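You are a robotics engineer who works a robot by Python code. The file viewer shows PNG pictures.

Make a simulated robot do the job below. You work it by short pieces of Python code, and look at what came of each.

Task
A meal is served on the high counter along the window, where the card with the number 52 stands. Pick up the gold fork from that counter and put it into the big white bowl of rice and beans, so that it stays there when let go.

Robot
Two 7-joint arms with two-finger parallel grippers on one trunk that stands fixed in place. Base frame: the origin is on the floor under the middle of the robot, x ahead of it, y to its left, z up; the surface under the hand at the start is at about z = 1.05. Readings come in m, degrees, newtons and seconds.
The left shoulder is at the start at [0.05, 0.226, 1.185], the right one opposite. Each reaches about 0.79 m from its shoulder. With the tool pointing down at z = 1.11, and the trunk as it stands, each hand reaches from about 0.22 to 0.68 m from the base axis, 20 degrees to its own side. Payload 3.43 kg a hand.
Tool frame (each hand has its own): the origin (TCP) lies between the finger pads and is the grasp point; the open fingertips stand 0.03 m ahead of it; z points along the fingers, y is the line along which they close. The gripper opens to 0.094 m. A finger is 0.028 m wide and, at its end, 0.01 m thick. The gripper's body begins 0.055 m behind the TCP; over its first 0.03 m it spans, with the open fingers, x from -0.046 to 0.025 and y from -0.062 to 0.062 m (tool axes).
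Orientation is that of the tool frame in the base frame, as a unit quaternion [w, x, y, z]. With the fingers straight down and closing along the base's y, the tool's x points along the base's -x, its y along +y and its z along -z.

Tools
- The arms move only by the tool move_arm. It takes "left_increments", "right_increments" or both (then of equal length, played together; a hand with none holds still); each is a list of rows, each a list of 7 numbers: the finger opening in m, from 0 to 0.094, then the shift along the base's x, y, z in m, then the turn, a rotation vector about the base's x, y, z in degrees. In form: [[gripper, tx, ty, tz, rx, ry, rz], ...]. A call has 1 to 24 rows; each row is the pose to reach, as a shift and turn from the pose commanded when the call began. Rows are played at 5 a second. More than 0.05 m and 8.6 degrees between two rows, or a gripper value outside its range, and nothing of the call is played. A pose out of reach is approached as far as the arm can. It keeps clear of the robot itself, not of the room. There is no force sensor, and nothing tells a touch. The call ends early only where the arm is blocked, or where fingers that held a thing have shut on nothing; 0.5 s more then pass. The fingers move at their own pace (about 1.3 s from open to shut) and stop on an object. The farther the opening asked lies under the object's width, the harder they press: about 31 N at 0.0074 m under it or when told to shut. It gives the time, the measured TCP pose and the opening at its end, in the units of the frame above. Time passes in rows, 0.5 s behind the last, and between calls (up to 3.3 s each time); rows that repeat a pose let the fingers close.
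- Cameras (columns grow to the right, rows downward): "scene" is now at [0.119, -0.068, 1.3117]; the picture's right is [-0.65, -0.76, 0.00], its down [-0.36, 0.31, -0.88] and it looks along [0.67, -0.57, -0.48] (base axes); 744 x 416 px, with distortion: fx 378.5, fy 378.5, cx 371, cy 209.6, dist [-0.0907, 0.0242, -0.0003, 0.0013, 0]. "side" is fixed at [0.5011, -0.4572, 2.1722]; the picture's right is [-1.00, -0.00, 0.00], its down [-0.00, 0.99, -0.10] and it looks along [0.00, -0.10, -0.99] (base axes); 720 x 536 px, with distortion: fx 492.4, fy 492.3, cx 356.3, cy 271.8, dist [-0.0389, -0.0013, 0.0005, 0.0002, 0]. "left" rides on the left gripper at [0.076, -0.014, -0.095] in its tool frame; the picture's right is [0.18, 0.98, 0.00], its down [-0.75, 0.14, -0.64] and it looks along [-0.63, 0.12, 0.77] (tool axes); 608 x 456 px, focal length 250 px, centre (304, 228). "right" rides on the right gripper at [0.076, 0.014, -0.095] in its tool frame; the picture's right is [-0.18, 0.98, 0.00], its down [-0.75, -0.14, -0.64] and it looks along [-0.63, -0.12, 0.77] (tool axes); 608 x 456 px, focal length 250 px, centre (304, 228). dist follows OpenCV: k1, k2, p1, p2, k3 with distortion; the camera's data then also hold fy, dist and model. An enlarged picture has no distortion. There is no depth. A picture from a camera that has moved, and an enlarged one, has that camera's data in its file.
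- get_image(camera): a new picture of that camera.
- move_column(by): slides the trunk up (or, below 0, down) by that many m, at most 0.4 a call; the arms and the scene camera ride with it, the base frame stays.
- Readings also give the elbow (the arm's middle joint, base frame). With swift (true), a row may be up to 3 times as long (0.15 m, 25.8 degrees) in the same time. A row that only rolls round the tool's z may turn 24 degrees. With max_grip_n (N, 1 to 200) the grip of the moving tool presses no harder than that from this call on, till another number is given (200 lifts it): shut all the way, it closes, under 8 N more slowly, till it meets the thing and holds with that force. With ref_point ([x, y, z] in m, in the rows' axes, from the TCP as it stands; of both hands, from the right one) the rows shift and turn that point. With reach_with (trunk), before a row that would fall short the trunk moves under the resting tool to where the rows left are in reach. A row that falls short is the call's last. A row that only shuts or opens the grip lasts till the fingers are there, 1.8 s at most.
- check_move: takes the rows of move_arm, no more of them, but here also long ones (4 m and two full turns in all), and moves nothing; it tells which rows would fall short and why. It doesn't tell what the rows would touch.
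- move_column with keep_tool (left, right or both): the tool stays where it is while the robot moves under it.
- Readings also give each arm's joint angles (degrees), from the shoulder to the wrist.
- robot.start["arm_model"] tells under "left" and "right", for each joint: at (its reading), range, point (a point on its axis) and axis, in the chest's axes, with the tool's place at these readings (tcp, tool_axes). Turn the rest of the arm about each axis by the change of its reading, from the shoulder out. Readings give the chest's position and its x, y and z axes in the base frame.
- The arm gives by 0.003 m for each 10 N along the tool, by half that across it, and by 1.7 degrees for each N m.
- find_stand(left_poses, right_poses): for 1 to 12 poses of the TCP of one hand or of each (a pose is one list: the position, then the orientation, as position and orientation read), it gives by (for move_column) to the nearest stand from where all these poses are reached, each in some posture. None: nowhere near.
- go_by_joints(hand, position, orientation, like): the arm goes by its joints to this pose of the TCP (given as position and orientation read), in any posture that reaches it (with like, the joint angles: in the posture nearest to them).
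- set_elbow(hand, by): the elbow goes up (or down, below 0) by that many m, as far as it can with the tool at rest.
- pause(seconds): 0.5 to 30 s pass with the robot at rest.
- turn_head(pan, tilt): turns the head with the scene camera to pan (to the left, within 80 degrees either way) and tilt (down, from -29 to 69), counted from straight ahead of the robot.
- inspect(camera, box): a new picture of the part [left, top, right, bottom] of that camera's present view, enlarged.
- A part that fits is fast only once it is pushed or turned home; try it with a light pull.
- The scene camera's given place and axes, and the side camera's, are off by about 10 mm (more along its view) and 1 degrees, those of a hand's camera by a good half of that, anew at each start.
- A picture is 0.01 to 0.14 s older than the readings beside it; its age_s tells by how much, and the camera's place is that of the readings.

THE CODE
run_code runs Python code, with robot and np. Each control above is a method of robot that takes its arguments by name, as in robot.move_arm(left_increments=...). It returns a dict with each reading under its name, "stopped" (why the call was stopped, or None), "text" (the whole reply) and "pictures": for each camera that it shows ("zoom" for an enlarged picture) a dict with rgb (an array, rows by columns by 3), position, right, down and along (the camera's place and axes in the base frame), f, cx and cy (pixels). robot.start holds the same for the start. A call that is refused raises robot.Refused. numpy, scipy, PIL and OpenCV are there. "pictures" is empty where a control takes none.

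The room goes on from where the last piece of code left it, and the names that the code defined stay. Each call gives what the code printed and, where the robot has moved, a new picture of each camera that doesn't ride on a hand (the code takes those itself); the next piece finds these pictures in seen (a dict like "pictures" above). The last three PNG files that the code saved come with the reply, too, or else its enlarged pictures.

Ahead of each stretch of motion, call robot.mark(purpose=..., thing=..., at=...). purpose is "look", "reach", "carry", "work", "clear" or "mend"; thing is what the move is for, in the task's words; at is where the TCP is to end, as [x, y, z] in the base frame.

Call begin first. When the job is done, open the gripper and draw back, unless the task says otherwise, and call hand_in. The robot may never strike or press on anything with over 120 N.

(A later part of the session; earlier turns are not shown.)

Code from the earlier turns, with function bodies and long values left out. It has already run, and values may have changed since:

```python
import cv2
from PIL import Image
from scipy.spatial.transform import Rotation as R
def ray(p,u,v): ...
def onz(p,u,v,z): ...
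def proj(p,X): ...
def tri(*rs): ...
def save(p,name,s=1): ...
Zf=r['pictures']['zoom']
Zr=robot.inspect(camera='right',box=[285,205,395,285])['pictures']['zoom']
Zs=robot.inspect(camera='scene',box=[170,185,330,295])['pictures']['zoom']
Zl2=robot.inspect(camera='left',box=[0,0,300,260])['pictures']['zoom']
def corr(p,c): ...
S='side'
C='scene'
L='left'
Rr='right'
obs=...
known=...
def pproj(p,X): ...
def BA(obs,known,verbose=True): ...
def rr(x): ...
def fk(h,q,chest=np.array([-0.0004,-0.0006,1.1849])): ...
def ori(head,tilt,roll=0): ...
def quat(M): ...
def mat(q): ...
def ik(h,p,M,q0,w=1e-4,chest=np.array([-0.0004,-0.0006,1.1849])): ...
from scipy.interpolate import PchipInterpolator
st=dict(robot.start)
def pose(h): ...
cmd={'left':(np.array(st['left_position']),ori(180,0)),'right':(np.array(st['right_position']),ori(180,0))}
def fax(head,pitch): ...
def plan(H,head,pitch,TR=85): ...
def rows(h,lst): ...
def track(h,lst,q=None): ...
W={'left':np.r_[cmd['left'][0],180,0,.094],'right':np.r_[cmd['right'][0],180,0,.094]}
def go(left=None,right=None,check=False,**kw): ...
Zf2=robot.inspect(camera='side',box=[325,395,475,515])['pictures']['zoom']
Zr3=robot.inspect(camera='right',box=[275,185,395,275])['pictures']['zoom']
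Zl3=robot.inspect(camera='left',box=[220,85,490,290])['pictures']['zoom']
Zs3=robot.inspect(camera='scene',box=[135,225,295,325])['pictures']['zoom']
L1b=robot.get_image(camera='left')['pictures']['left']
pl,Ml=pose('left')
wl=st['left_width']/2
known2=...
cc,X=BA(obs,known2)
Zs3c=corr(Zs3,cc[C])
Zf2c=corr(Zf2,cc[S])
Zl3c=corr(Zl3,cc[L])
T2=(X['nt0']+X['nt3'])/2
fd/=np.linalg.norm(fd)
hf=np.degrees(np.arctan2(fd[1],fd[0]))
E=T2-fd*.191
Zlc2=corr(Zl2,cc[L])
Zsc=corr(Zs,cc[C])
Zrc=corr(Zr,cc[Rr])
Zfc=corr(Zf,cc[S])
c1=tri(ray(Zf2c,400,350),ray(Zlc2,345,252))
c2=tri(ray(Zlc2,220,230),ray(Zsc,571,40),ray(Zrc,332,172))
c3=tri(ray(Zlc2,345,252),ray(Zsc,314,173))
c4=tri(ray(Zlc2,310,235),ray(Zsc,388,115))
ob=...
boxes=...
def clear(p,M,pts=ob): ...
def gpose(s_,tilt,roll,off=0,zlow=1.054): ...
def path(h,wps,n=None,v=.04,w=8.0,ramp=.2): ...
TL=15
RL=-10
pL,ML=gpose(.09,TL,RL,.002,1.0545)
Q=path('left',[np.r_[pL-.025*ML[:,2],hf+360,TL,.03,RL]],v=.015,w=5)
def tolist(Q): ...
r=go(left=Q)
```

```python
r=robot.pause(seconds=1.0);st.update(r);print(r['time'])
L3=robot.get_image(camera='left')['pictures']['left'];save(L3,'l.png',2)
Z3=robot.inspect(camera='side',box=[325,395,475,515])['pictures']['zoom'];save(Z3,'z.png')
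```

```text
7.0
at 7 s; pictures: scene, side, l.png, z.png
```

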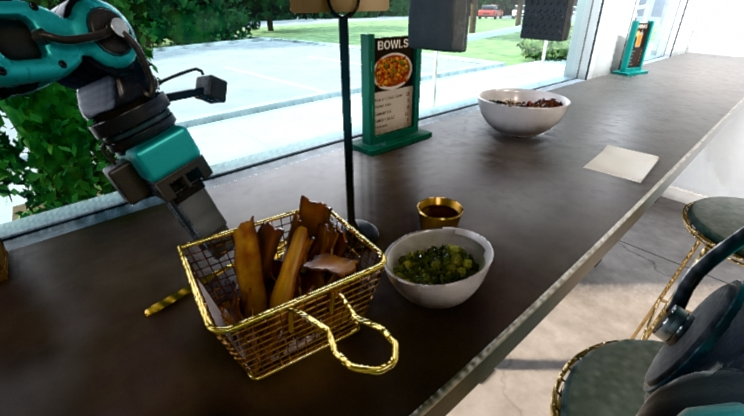

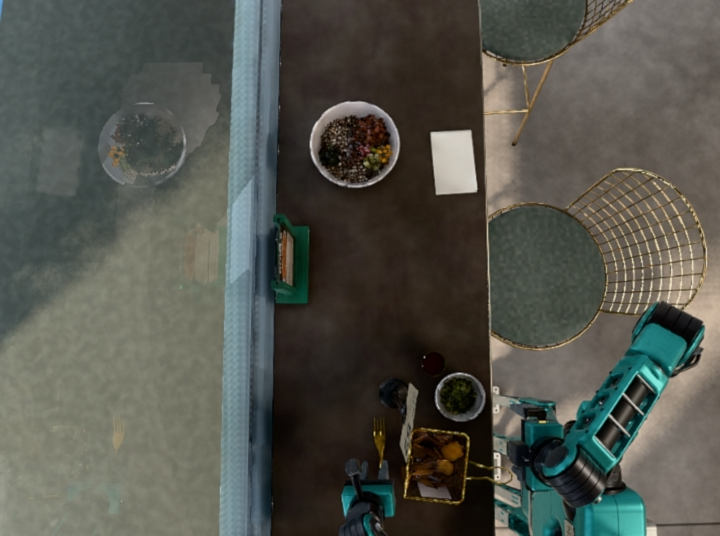

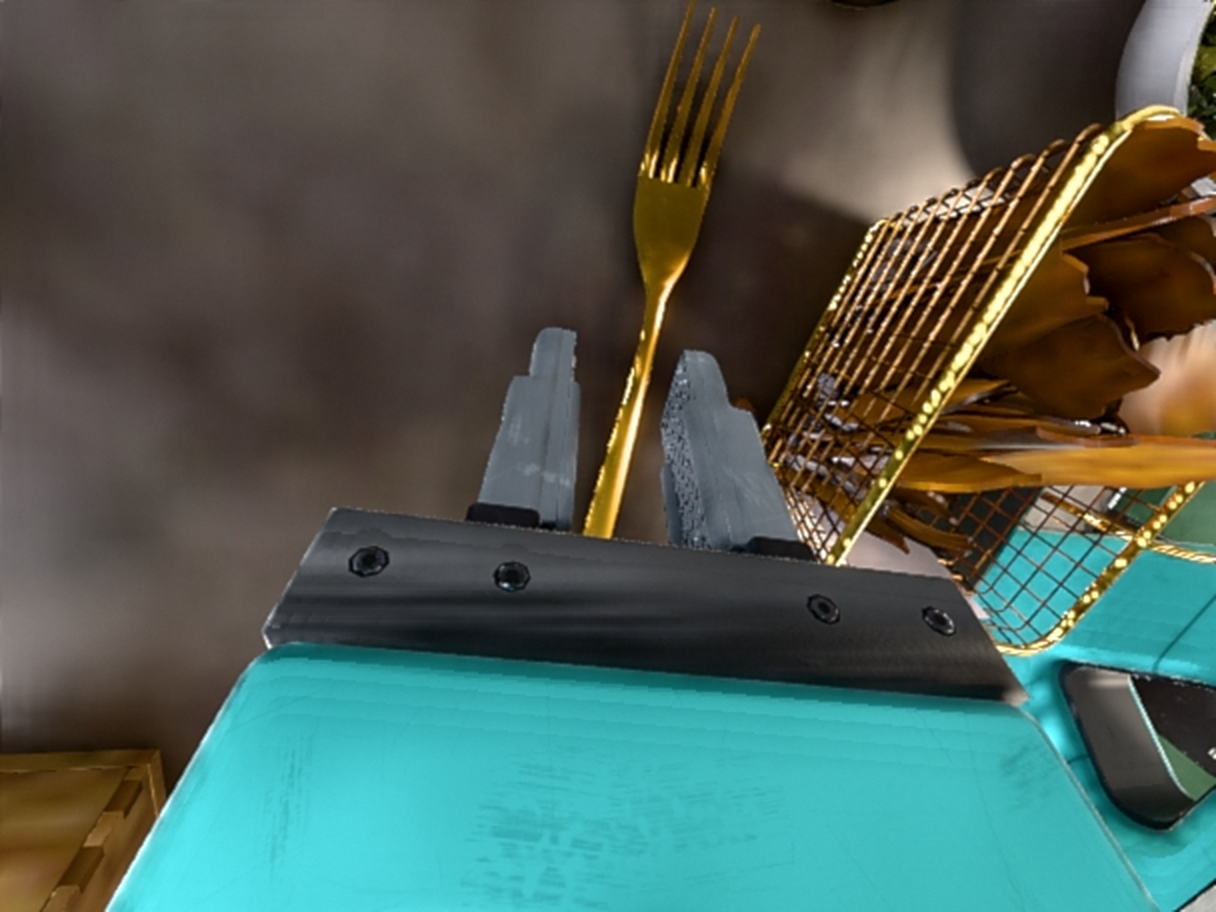

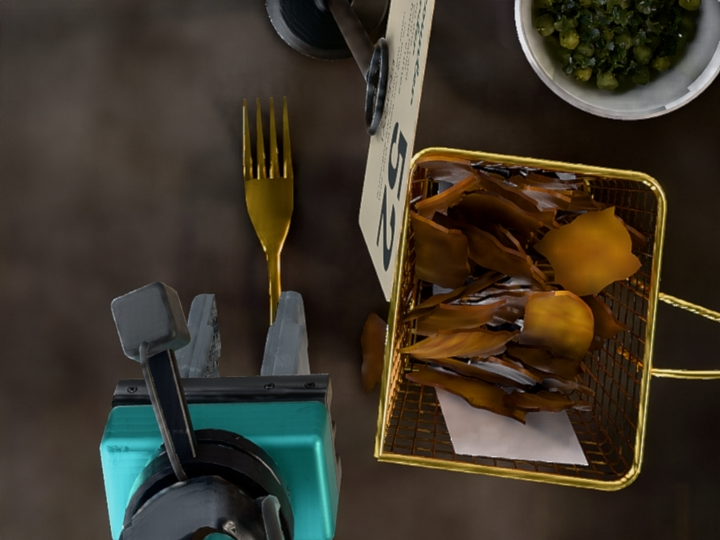

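```python
Z3c=corr(Z3,cc[S]);L3c=corr(L3,cc[L])
a=tri(ray(Z3c,285,96),ray(L3c,758/2,24/2));b=tri(ray(Z3c,258,97),ray(L3c,714/2,8/2));c=tri(ray(Z3c,269,178),ray(L3c,673/2,183/2));print(a,b,c)
T3=onz(Z3c,265,97,1.063);h1=onz(Z3c,275.5,295,1.062);h2=onz(L3c,599/2,533/2,1.053);h3=onz(L3c,645/2,355/2,1.062);print(T3,h1,h2,h3)
fd=np.r_[(T3-h2)[:2],0];fd/=np.linalg.norm(fd);hf=np.degrees(np.arctan2(fd[1],fd[0]));E=T3-fd*.191;E[2]=1.0508;print(E,hf)
RL=-11
pL,ML=gpose(.09,TL,RL,.002,1.0542);print(pL,clear(pL,ML))
assert clear(pL,ML)>.008 and abs(hf+86)<2
Q=path('left',[np.r_[pL,hf+360,TL,.025,RL]],v=.01,w=5)
robot.mark(purpose='reach',thing='gold fork',at=[float(a) for a in pL])
q=Q[-1].copy();q[5]=0
r=go(left=np.r_[Q,[q]],max_grip_n=25)
if r:
    L4=robot.get_image(camera='left')['pictures']['left'];save(L4,'l.png',2)
    Z=robot.inspect(camera='scene',box=[60,130,350,330])['pictures']['zoom'];save(Z,'z.png')
```

```text
(array([ 0.4509, -0.2567,  1.0612]), [0.0013351506489868946, 0.0013351506489869076]) (array([ 0.4642, -0.2561,  1.0603]), [0.0013256214860004865, 0.0013256214860003816]) (array([ 0.4588, -0.2146,  1.0502]), [0.001198887903215746, 0.001198887903215866])
[ 0.462  -0.2572  1.063 ] [ 0.4572 -0.1621  1.062 ] [ 0.4495 -0.0788  1.053 ] [ 0.4551 -0.1598  1.062 ]
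[ 0.4486 -0.0667  1.0508] -85.9940320069074
[ 0.4619 -0.1482  1.086 ] 0.012506148721522779
Traceback (most recent call last):
  File "code19", line 12, in <module>
    r=go(left=np.r_[Q,[q]],max_grip_n=25)
  File "code12", line 20, in go
    r=robot.move_arm(**a,**kw);print(r['text']);st.update(r)
Refused: row 1 steps farther than a row can; nothing moved
at 7 s; pictures: scene, side
```

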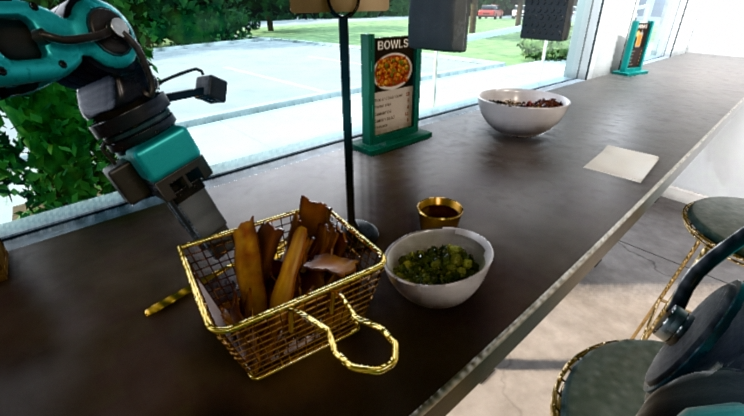

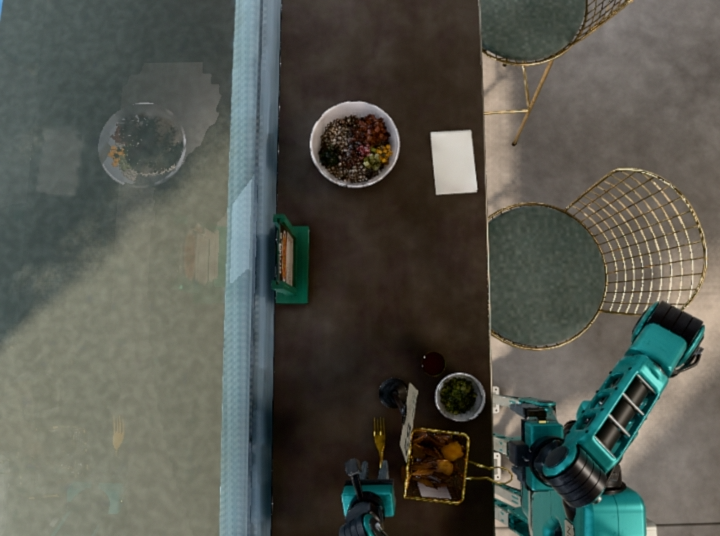

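```python
def go(left=None,right=None,check=False,**kw):
    a={}
    for h,Q in (('left',left),('right',right)):
        cmd[h]=(W[h][:3].copy(),ori(W[h][3],W[h][4],W[h][6]))
        p,M=pose(h);assert np.linalg.norm(p-cmd[h][0])<.005 and R.from_matrix(M@cmd[h][1].T).magnitude()<.03,h
        if Q is not None: a[h+'_increments']=rows(h,tolist(Q))
    c=robot.check_move(**a)['text']
    if check or 'every row is in reach' not in c:
        print('CHECK',[len(v) for v in a.values()],c);return None
    r=robot.move_arm(**a,**kw);print(r['text']);st.update(r)
    for h,Q in (('left',left),('right',right)):
        if Q is not None: W[h]=np.array(Q[-1]);cmd[h]=(W[h][:3].copy(),ori(W[h][3],W[h][4],W[h][6]))
    return r
pL,ML=gpose(.09,TL,RL,.002,1.053)
Q=path('left',[np.r_[pL,hf+360,TL,.025,RL]],v=.01,w=5)
robot.mark(purpose='reach',thing='gold fork',at=[float(a) for a in pL])
q=Q[-1].copy();q[5]=0
r=go(left=np.r_[Q,[q]],max_grip_n=25)
if r:
    L4=robot.get_image(camera='left')['pictures']['left'];save(L4,'l.png',2)
    Z=robot.inspect(camera='scene',box=[60,130,350,330])['pictures']['zoom'];save(Z,'z.png')
```

```text
time: 9.3
left_position: [0.4629, -0.149, 1.0842]
left_orientation: [0.157, 0.731, -0.663, 0.03]
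left_width: 0.0068
left_joint angles: [111.5, -12.1, -111.7, 52.0, -40.4, 75.9, -29.2]
left_elbow: [0.3263, 0.1446, 1.2861]
right_position: [0.2267, -0.262, 1.3219]
right_orientation: [0.0, 0.001, 1.0, 0.0]
right_width: 0.0943
right_joint angles: [11.9, 132.5, 37.4, 110.8, -28.3, 109.1, -136.9]
right_elbow: [0.0234, -0.44, 1.3986]
left joints allow a turn about the tool's z of: [150.0, -160.0]
trunk travel left (down, up): [-0.212, 0.054]
chest position: [-0.0012, 0.0005, 1.1853]
chest axes: [[1.0, 0.0, 0.0], [0.0, 1.0, 0.0], [0.0, 0.0, 1.0]]
head pan, tilt: [-40.7, 28.5]
at 9 s; pictures: scene, side, l.png, z.png
```

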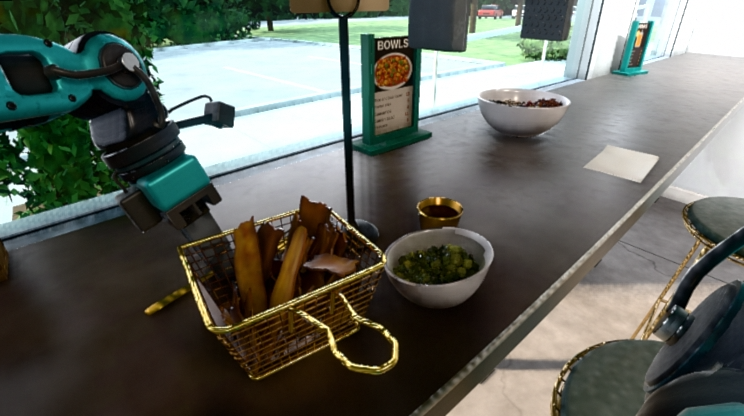

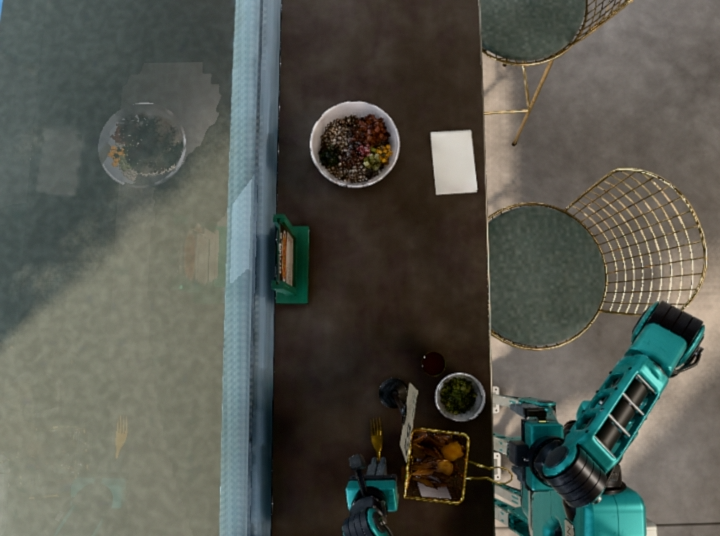

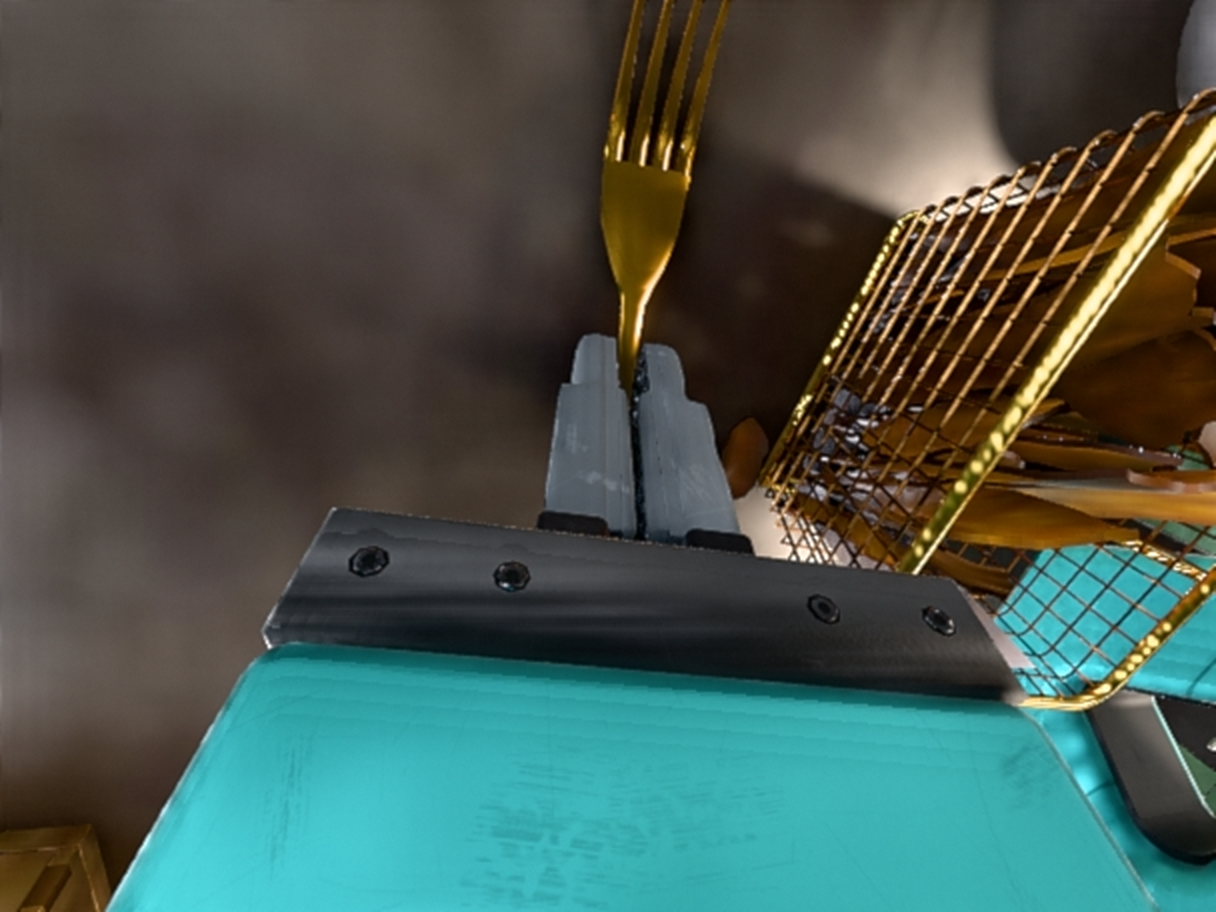

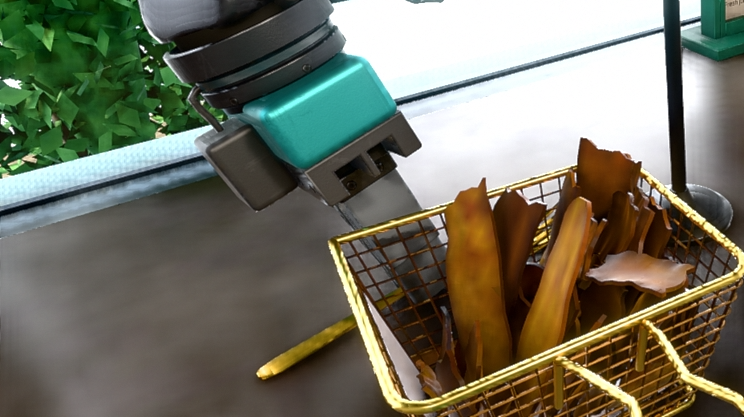

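```python
pl,Ml=pose('left')
El=Ml.T@(E+np.array([.002,0,0])-pl);print('end in left tool',El)
HH=55;TR=75;PT=-15
MLh=ori(HH,TL+PT);H=np.array([.35,-.09,1.29]);El[1]=0
pLh=H-MLh@El;a_,u_=fax(HH,PT);MRh=ori(HH,TR+PT);pRh=H+a_*.010+u_*.015;pre=pRh-.075*MRh[:,2];print(pLh,pRh,pre)
QL=path('left',[np.r_[.472,-.128,1.135,hf+361,TL,0,-9],np.r_[.465,-.075,1.235,hf+390,11,0,-3],np.r_[pLh,HH+360,TL+PT,0,0]],n=24,v=.035,ramp=.12)
wr=(np.array([.227,-.262,1.512])+pre-.19*MRh[:,2])/2+[.01,0,.01]
QR=path('right',[np.r_[wr+.19*ori(115,20)[:,2],115,20,.06],np.r_[pre,HH,TR+PT,.035]],n=24,ramp=.2)
def steps(Q,h):
    Q=np.r_[[W[h]],Q];Ms=[ori(q[3],q[4],q[6]) for q in Q]
    return np.linalg.norm(np.diff(Q[:,:3],axis=0),axis=1).max(),max(np.degrees(R.from_matrix(b@a.T).magnitude()) for a,b in zip(Ms[:-1],Ms[1:]))
card=np.array([[x,y,z] for x,y in np.linspace([.434,-.253],[.417,-.358],12) for z in np.linspace(1.303,1.44,14)]+[[.426,-.306,z] for z in np.linspace(1.05,1.3,25)])
boxes.append(((.02,-.035,-.13),(.10,.035,-.075)))
print(steps(QL,'left'),steps(QR,'right'))
for Q in (QL,QR): print([round(float(clear(q[:3],ori(q[3],q[4],q[6]),np.r_[card,ob])),3) for q in Q])
print(np.array([q[:3]+ori(q[3],q[4],q[6])@El for q in QL])[::2])
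for h,Q in (('left',QL),('right',QR)):
    rr_=np.array(rows(h,tolist(Q)));print(np.linalg.norm(np.diff(rr_[:,4:],axis=0),axis=1).max())
go(left=QL,right=QR,check=True)
```

```text
end in left tool [-0.0889 -0.0002  0.0115]
[ 0.401  -0.0171  1.3015] [ 0.3578 -0.0789  1.3019] [ 0.3205 -0.1321  1.3394]
(np.float64(0.032665085901655996), np.float64(7.595263209713099)) (np.float64(0.01760776191467604), np.float64(7.356603092180189))
[0.016, 0.019, 0.019, 0.016, 0.033, 0.052, 0.068, 0.079, 0.089, 0.097, 0.105, 0.112, 0.119, 0.125, 0.13, 0.135, 0.139, 0.143, 0.146, 0.148, 0.15, 0.151, 0.152, 0.152]
[0.148, 0.151, 0.155, 0.156, 0.151, 0.146, 0.141, 0.137, 0.134, 0.131, 0.131, 0.133, 0.136, 0.138, 0.142, 0.145, 0.146, 0.139, 0.131, 0.124, 0.118, 0.114, 0.112, 0.111]
[[ 0.451  -0.0639  1.0566]
 [ 0.4594 -0.047   1.0986]
 [ 0.4472 -0.0219  1.1553]
 [ 0.4257 -0.0077  1.1954]
 [ 0.4032 -0.0047  1.219 ]
 [ 0.3824 -0.0082  1.2376]
 [ 0.365  -0.0171  1.2532]
 [ 0.3522 -0.03    1.2658]
 [ 0.3445 -0.0457  1.2757]
 [ 0.3422 -0.0624  1.283 ]
 [ 0.3449 -0.0786  1.2879]
 [ 0.3493 -0.0888  1.2898]]
7.6723995776444935
7.614460593782335
CHECK [24, 24] every row is in reach
at 9 s; pictures: scene, side
```

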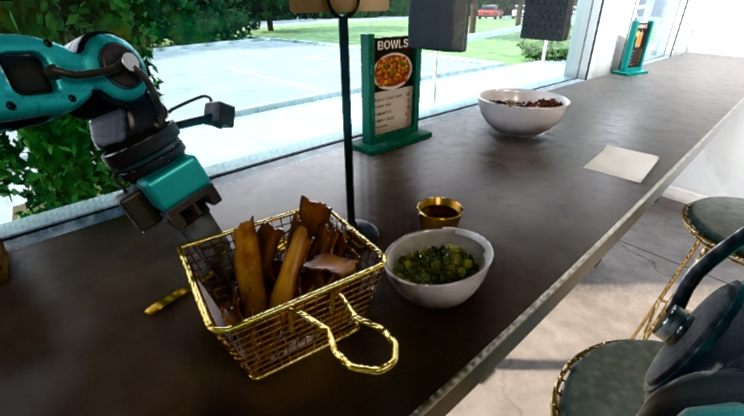

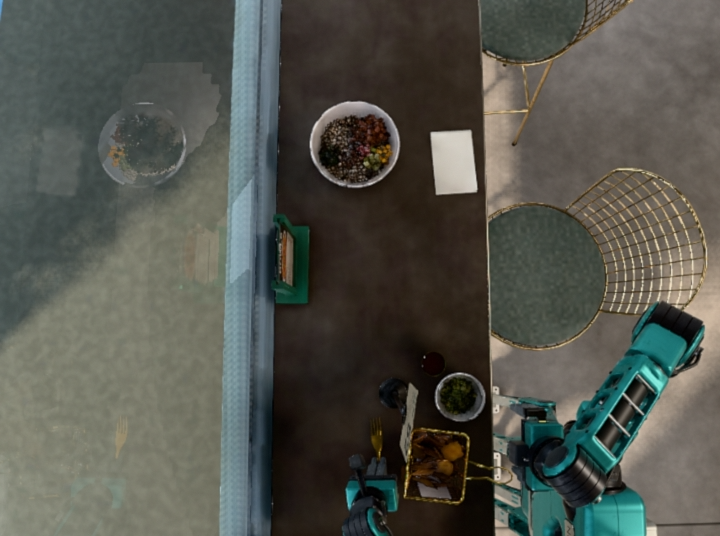

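```python
robot.mark(purpose='carry',thing='gold fork',at=[float(a) for a in pLh])
r=go(left=QL,right=QR)
if r:
    R5=robot.get_image(camera='right')['pictures']['right'];save(R5,'r.png',2)
    L5=robot.get_image(camera='left')['pictures']['left'];save(L5,'l.png',1)
    Z5=robot.inspect(camera='scene',box=[0,0,220,124])['pictures']['zoom'];save(Z5,'z.png')
    print(pproj(corr(R5,cc[Rr]),H)*2,pproj(corr(Z5,cc[C]),H))
```

```text
time: 14.5
left_position: [0.4014, -0.0173, 1.3011]
left_orientation: [-0.001, 0.886, 0.464, 0.001]
left_width: 0.0067
left_joint angles: [150.0, -1.2, -122.6, 65.0, -24.5, 96.3, 106.1]
left_elbow: [0.2119, 0.2021, 1.4406]
right_position: [0.3203, -0.131, 1.3385]
right_orientation: [-0.23, 0.77, 0.4, 0.442]
right_width: 0.0366
right_joint angles: [21.9, 136.2, 18.5, 125.7, -2.9, 38.1, -31.1]
right_elbow: [-0.0168, -0.4294, 1.3984]
left joints allow a turn about the tool's z of: [290.0, -80.0]
right joints allow a turn about the tool's z of: [220.0, -180.0]
trunk travel left (down, up): [-0.212, 0.054]
chest position: [-0.0002, 0.0002, 1.1834]
chest axes: [[1.0, 0.0, -0.0001], [0.0, 1.0, -0.0002], [0.0001, 0.0002, 1.0]]
head pan, tilt: [-40.7, 28.5]
[598.7777 369.3528] [356.2503 197.0533]
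at 14 s; pictures: scene, side, r.png, l.png, z.png
```

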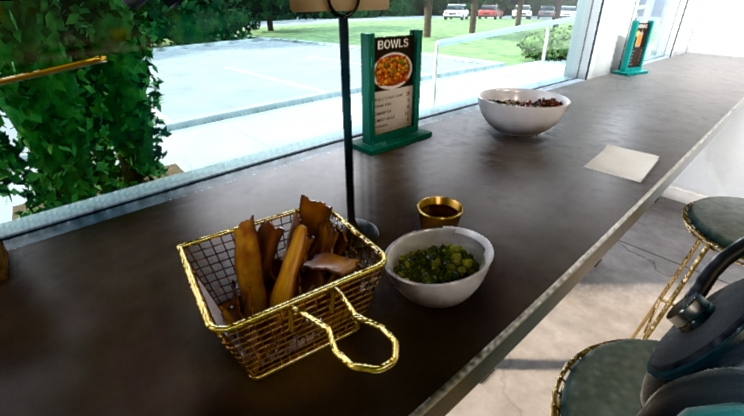

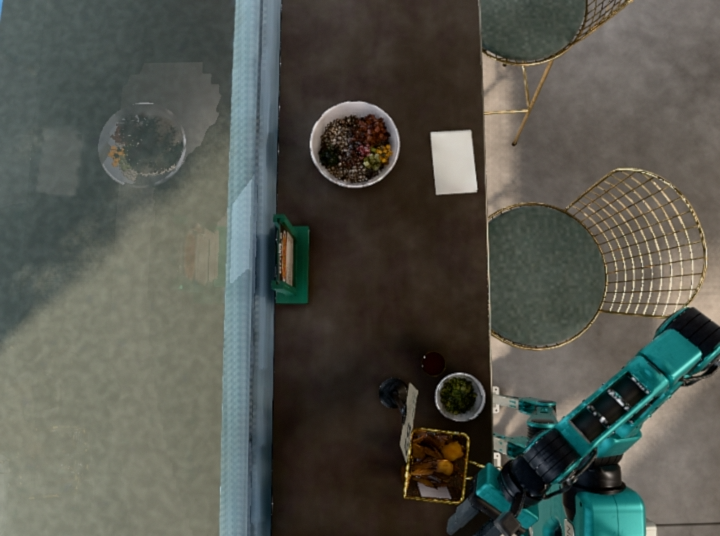

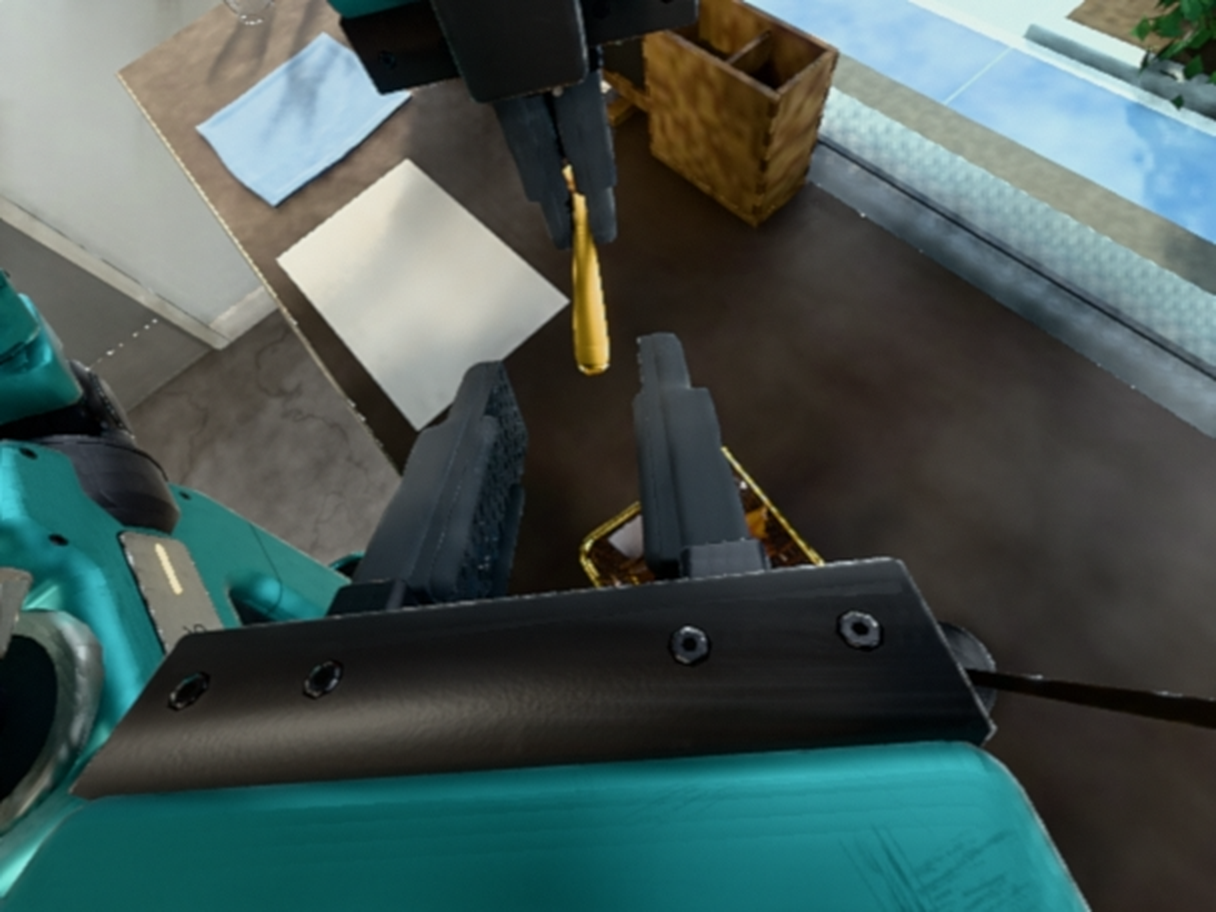

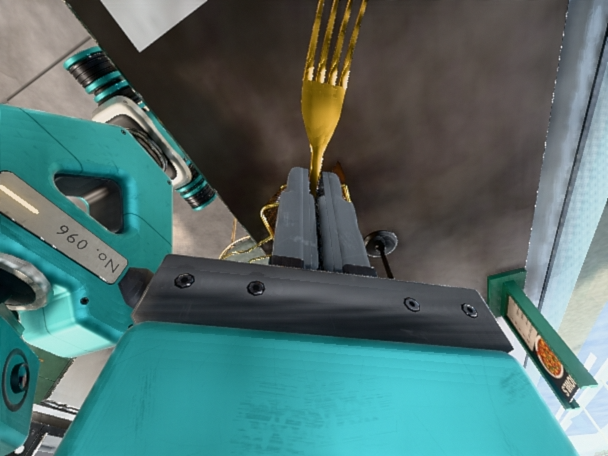

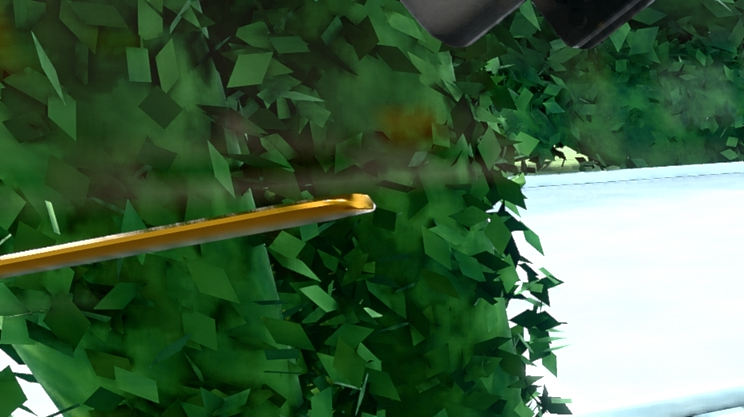

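```python
R5c=corr(R5,cc[Rr]);Z5c=corr(Z5,cc[C]);pr,Mr=pose('right');pl,Ml=pose('left');wr_=st['right_width']/2
Hm=tri(ray(R5c,594/2,374/2),ray(Z5c,366,203));print(Hm,Mr.T@(Hm[0]-pr),Ml.T@(Hm[0]-pl))
for sg in (-1,1):
    for x in (.012,-.012):
        P=pr+Mr@np.array([x,sg*wr_,.03]);print(sg,x,pproj(R5c,P)*2,pproj(R5,P)*2,pproj(Z5c,P))
print('left tip',pproj(R5c,pl+Ml@np.array([-.012,0,.03]))*2)
n_=Ml[:,1]
for uv in [(366,203),(300,214),(200,231),(100,248),(0,266)]:
    o,dd=ray(Z5c,*uv);P=o+dd*((pl-o)@n_)/(dd@n_);print(P,MRh.T@(P-pRh))
```

```text
(array([ 0.3475, -0.0904,  1.2895]), [0.00043459367253015097, 0.0004345936725303344]) [-0.0177 -0.001   0.0669] [-0.0908 -0.0027  0.0114]
-1 0.012 [512.4875 361.8613] [530.5823 358.9163] [ 300.6363 -140.4901]
-1 -0.012 [535.0682 429.3169] [552.2759 426.3668] [447.55    36.5783]
1 0.012 [642.0585 340.9435] [659.9837 336.8791] [ 435.4153 -108.872 ]
1 -0.012 [652.2137 412.192 ] [669.3867 408.4488] [550.3732  37.2823]
left tip [591.5721 242.1391]
[ 0.3503 -0.0911  1.289 ] [-0.0183  0.0008 -0.0059]
[ 0.3565 -0.082   1.2875] [-0.0141  0.0008  0.0044]
[ 0.366  -0.0684  1.2851] [-0.0078  0.0007  0.0199]
[ 0.3754 -0.0547  1.2828] [-0.0015  0.0006  0.0355]
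[ 0.3849 -0.0411  1.2804] [0.0046 0.0005 0.0511]
at 14 s; pictures: none, as the robot has not moved
```

```python
pRg=pRh+MRh@np.array([-.0015,.0005,0])
Q=path('right',[np.r_[pRg,HH,TR+PT,.028]],v=.02)
q=Q[-1].copy();q[5]=0
robot.mark(purpose='reach',thing='gold fork',at=[float(a) for a in pRg])
r=go(right=np.r_[Q,[q]],max_grip_n=25)
if r:
    R6=robot.get_image(camera='right')['pictures']['right'];save(R6,'r.png',2)
    L6=robot.get_image(camera='left')['pictures']['left'];save(L6,'l.png',1)
    Z6=robot.inspect(camera='scene',box=[0,0,220,124])['pictures']['zoom'];save(Z6,'z.png')
```

```text
time: 16.5
left_position: [0.4019, -0.0177, 1.3009]
left_orientation: [-0.001, 0.886, 0.464, 0.001]
left_width: 0.0067
left_joint angles: [150.0, -1.3, -122.7, 64.9, -24.5, 96.3, 106.2]
left_elbow: [0.2119, 0.2021, 1.4406]
right_position: [0.3574, -0.0793, 1.3004]
right_orientation: [-0.23, 0.768, 0.399, 0.445]
right_width: 0.0127
right_joint angles: [5.1, 140.8, 29.5, 127.5, -6.4, 22.9, -28.1]
right_elbow: [0.0455, -0.4122, 1.4296]
right joints allow a turn about the tool's z of: [220.0, -190.0]
trunk travel left (down, up): [-0.212, 0.054]
chest position: [-0.0003, -0.0, 1.1834]
chest axes: [[1.0, 0.0, 0.0], [0.0, 1.0, 0.0], [0.0, 0.0, 1.0]]
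head pan, tilt: [-40.7, 28.5]
at 17 s; pictures: scene, side, r.png, l.png, z.png
```

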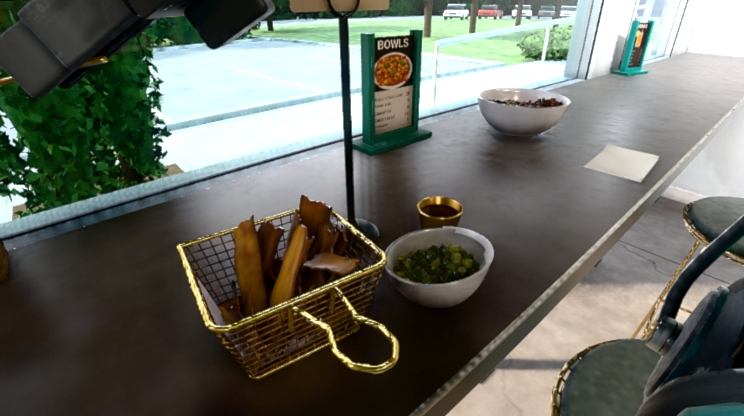

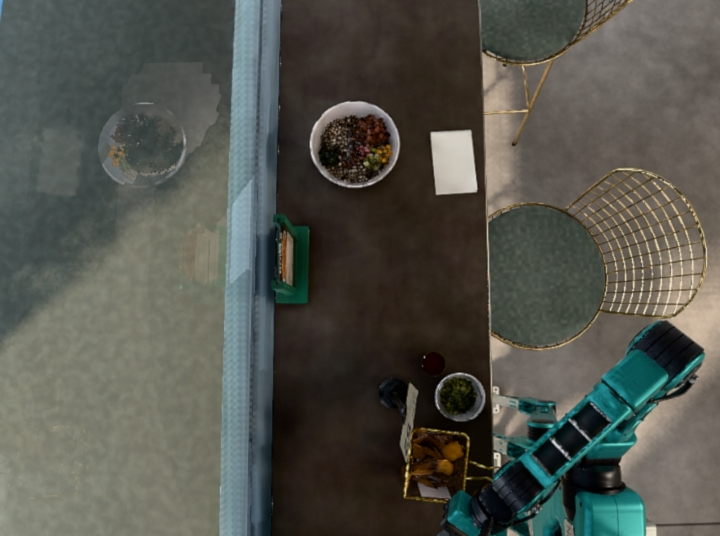

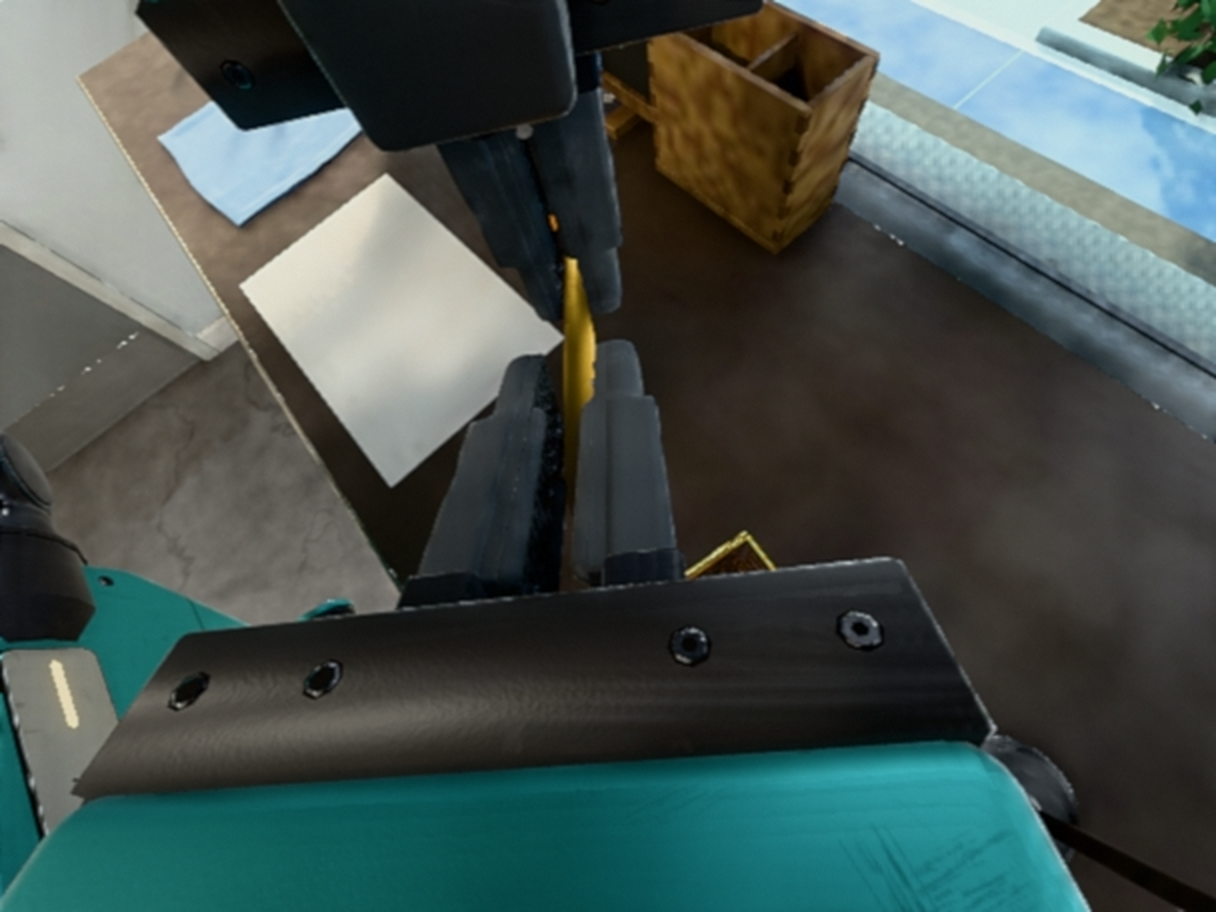

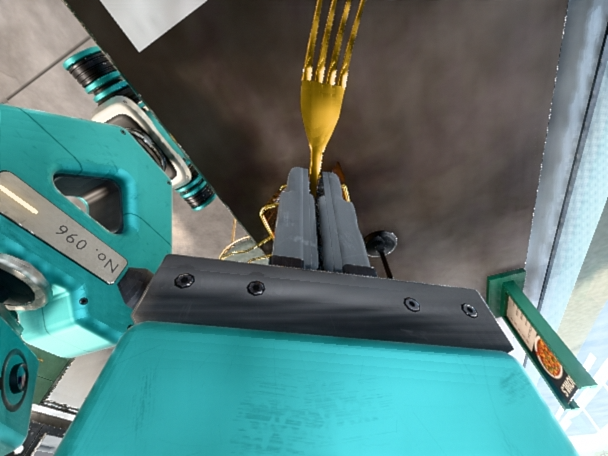

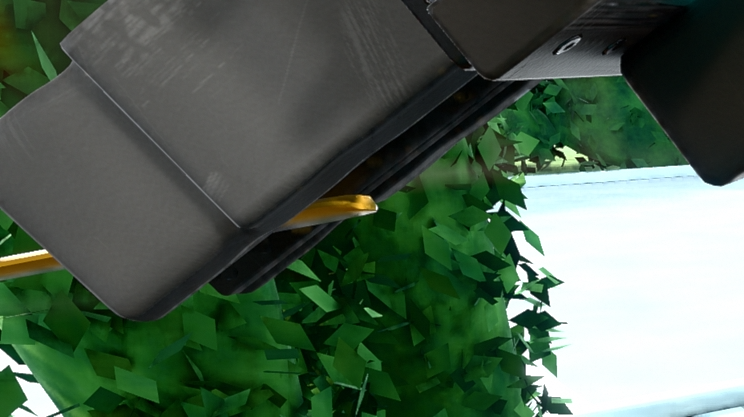

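```python
W0=W['left'].copy();W['left'][5]=.045;q=W['left'].copy()
Q=path('left',[np.r_[pLh+[.003,.02,.022],HH+360,0,.06],np.r_[.37,.14,1.34,HH+345,0,.08]],v=.035)
W['left']=W0
robot.mark(purpose='clear',thing='gold fork',at=[.37,.14,1.34])
r=go(left=np.r_[[q],Q])
if r:
    R7=robot.get_image(camera='right')['pictures']['right'];save(R7,'r.png',2)
    L7=robot.get_image(camera='left')['pictures']['left'];save(L7,'l.png',1)
    Z7=robot.inspect(camera='scene',box=[0,0,220,124])['pictures']['zoom'];save(Z7,'z.png')
for z in (1.38,1.40,1.42,1.44): print(z,onz(Zfc,384,102,z),onz(Zfc,347,342,z))
print(X['cardR'],X['cardL'])
```

```text
time: 17.7
left_position: [0.4007, -0.016, 1.3038]
left_orientation: [-0.001, 0.886, 0.464, 0.001]
left_width: 0.0505
left_joint angles: [150.1, -1.1, -122.7, 64.7, -24.5, 96.6, 106.0]
left_elbow: [0.2129, 0.2047, 1.4397]
right_position: [0.3573, -0.0791, 1.3005]
right_orientation: [-0.23, 0.769, 0.399, 0.444]
right_width: 0.0
right_joint angles: [5.1, 140.8, 29.5, 127.5, -6.4, 22.8, -28.0]
right_elbow: [0.0455, -0.4122, 1.4296]
left joints allow a turn about the tool's z of: [290.0, -80.0]
trunk travel left (down, up): [-0.212, 0.055]
chest position: [-0.0003, 0.0001, 1.1834]
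chest axes: [[1.0, 0.0, 0.0], [0.0, 1.0, -0.0001], [0.0, 0.0001, 1.0]]
head pan, tilt: [-40.7, 28.5]
stopped in row 2 (right hand): the held thing left the tool; the commanded pose is now the measured one
1.38 [ 0.4112 -0.3547  1.38  ] [ 0.4299 -0.2449  1.38  ]
1.4 [ 0.4134 -0.3573  1.4   ] [ 0.4316 -0.2502  1.4   ]
1.42 [ 0.4156 -0.3599  1.42  ] [ 0.4334 -0.2556  1.42  ]
1.44 [ 0.4179 -0.3624  1.44  ] [ 0.4351 -0.261   1.44  ]
[ 0.4167 -0.3583  1.3031] [ 0.4343 -0.2532  1.3033]
at 18 s; pictures: scene, side, r.png, l.png, z.png
```

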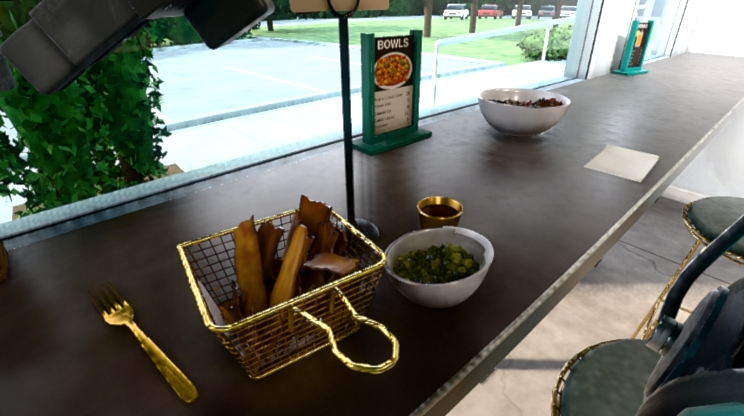

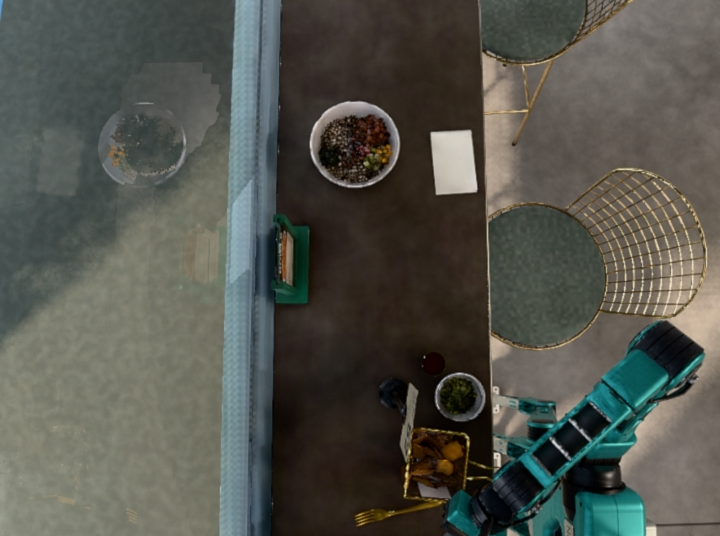

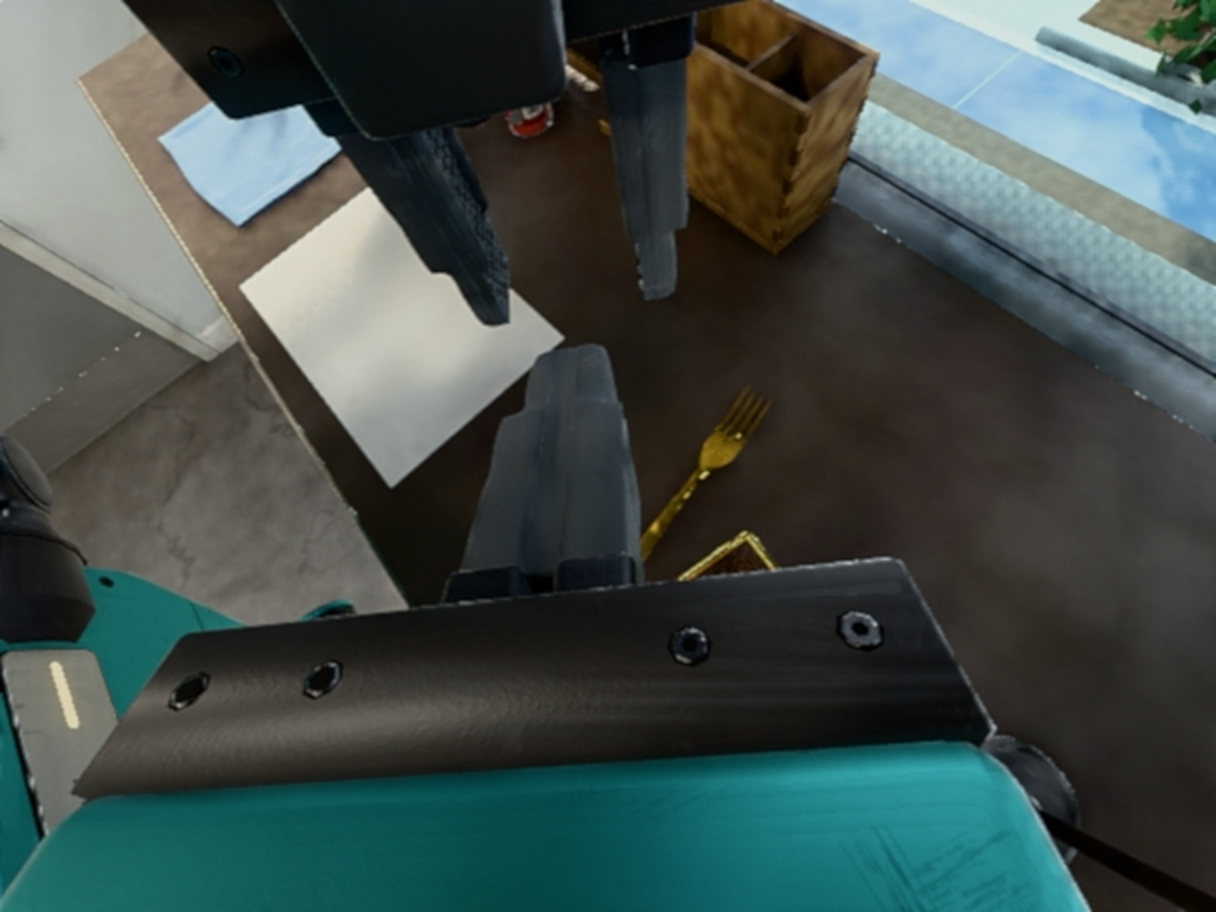

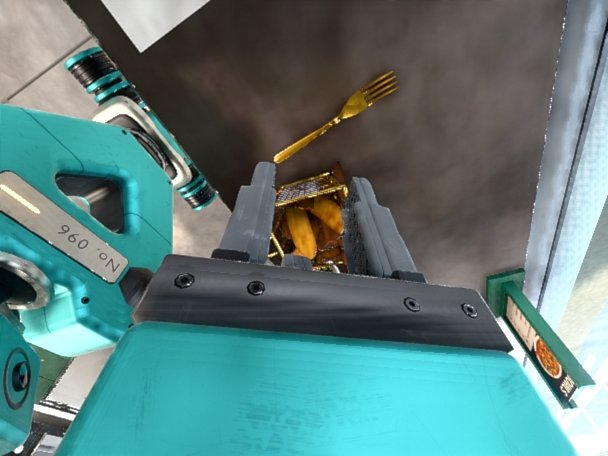

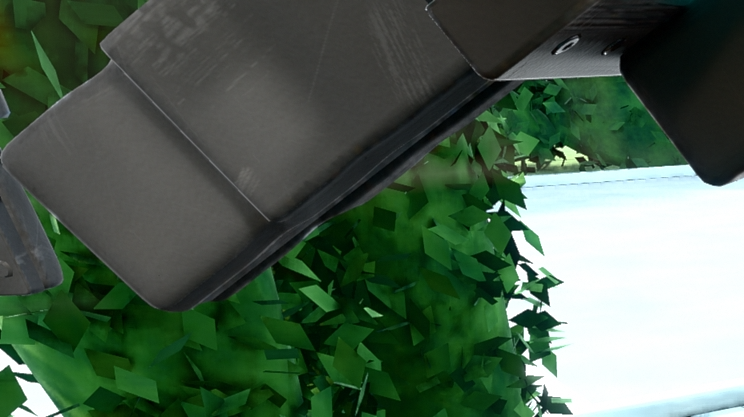

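```python
Zl8=robot.inspect(camera='left',box=[255,55,415,175])['pictures']['zoom'];save(Zl8,'a.png',1)
Zs8=robot.inspect(camera='scene',box=[40,265,290,410])['pictures']['zoom'];save(Zs8,'b.png',1)
Zf8=robot.inspect(camera='side',box=[340,415,500,535])['pictures']['zoom'];save(Zf8,'c.png',1)
```

```text
at 18 s; pictures: a.png, b.png, c.png
```

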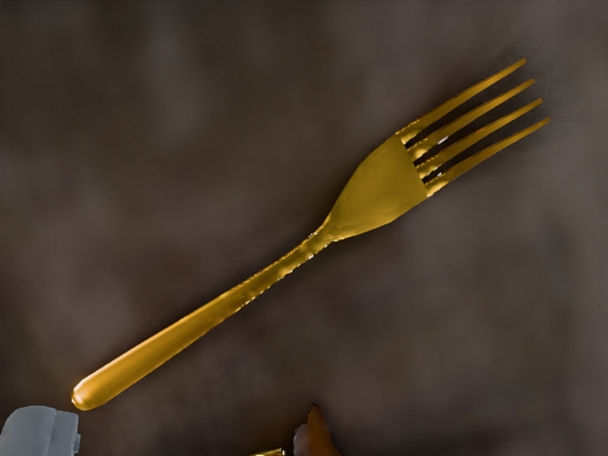

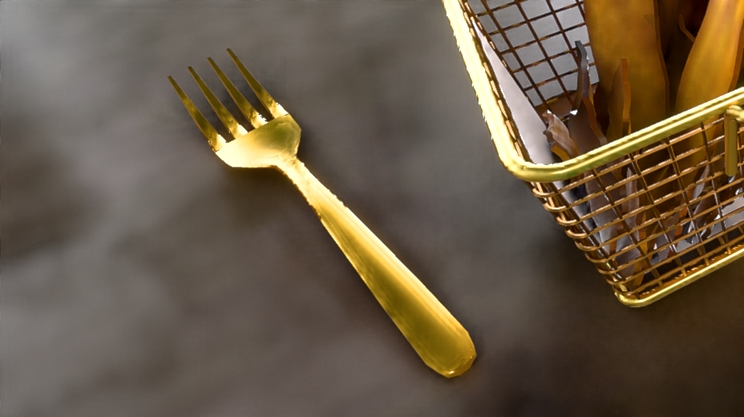

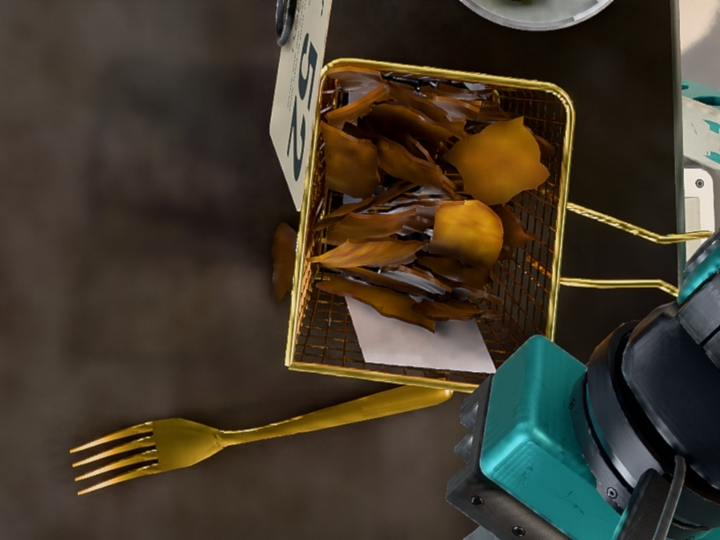

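```python
A8,B8,C8=corr(Zl8,cc[L]),corr(Zs8,cc[C]),corr(Zf8,cc[S])
F={}
for n,a,b,c in [('tL',(525,60),(169,77),(78,493)),('tR',(549,119),(229,49),(70,451)),('rL',(396,133),(214,152),(160,472)),('rR',(428,198),(289,114),(153,421)),('neck',(326,234),(289,164),(222,438)),('end',(75,402),(455,375),(453,393))]:
    F[n],e=tri(ray(A8,*a),ray(B8,*b),ray(C8,*c));print(n,F[n],np.array(e))
print('basket corner',onz(C8,289,364,1.128))
T4=(F['tL']+F['tR'])/2;fd=np.r_[(T4-F['end'])[:2],0];print(np.linalg.norm(fd));fd/=np.linalg.norm(fd);hf=np.degrees(np.arctan2(fd[1],fd[0]));E=F['end'].copy();print(hf)
for s_ in (.09,.097):
  for tilt in (0,5,10):
    print(s_,tilt,[(roll,round(float(clear(*gpose(s_,tilt,roll,0,1.053))),3)) for roll in (0,-3,-6,-10)])
print(ori(hf,0,-5)[:,2])
```

```text
tL [ 0.5091 -0.0258  1.0593] [0.0023 0.0009 0.0021]
tR [ 0.5129 -0.0455  1.0592] [0.0023 0.0008 0.0023]
rL [ 0.468  -0.0315  1.0486] [0.0027 0.0011 0.0027]
rR [ 0.4718 -0.0558  1.0488] [0.0023 0.0011 0.0022]
neck [ 0.4365 -0.0505  1.0547] [0.0034 0.0009 0.0037]
end [ 0.3229 -0.0702  1.0509] [0.0025 0.0017 0.0026]
basket corner [ 0.4128 -0.1089  1.128 ]
0.19121455600155077
10.400510209198393
0.09 0 [(0, 0.007), (-3, 0.01), (-6, 0.014), (-10, 0.02)]
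0.09 5 [(0, 0.006), (-3, 0.008), (-6, 0.012), (-10, 0.017)]
0.09 10 [(0, 0.004), (-3, 0.006), (-6, 0.009), (-10, 0.014)]
0.097 0 [(0, 0.007), (-3, 0.011), (-6, 0.015), (-10, 0.021)]
0.097 5 [(0, 0.006), (-3, 0.009), (-6, 0.013), (-10, 0.019)]
0.097 10 [(0, 0.004), (-3, 0.006), (-6, 0.01), (-10, 0.015)]
[ 0.0157 -0.0857 -0.9962]
at 18 s; pictures: none, as the robot has not moved
```

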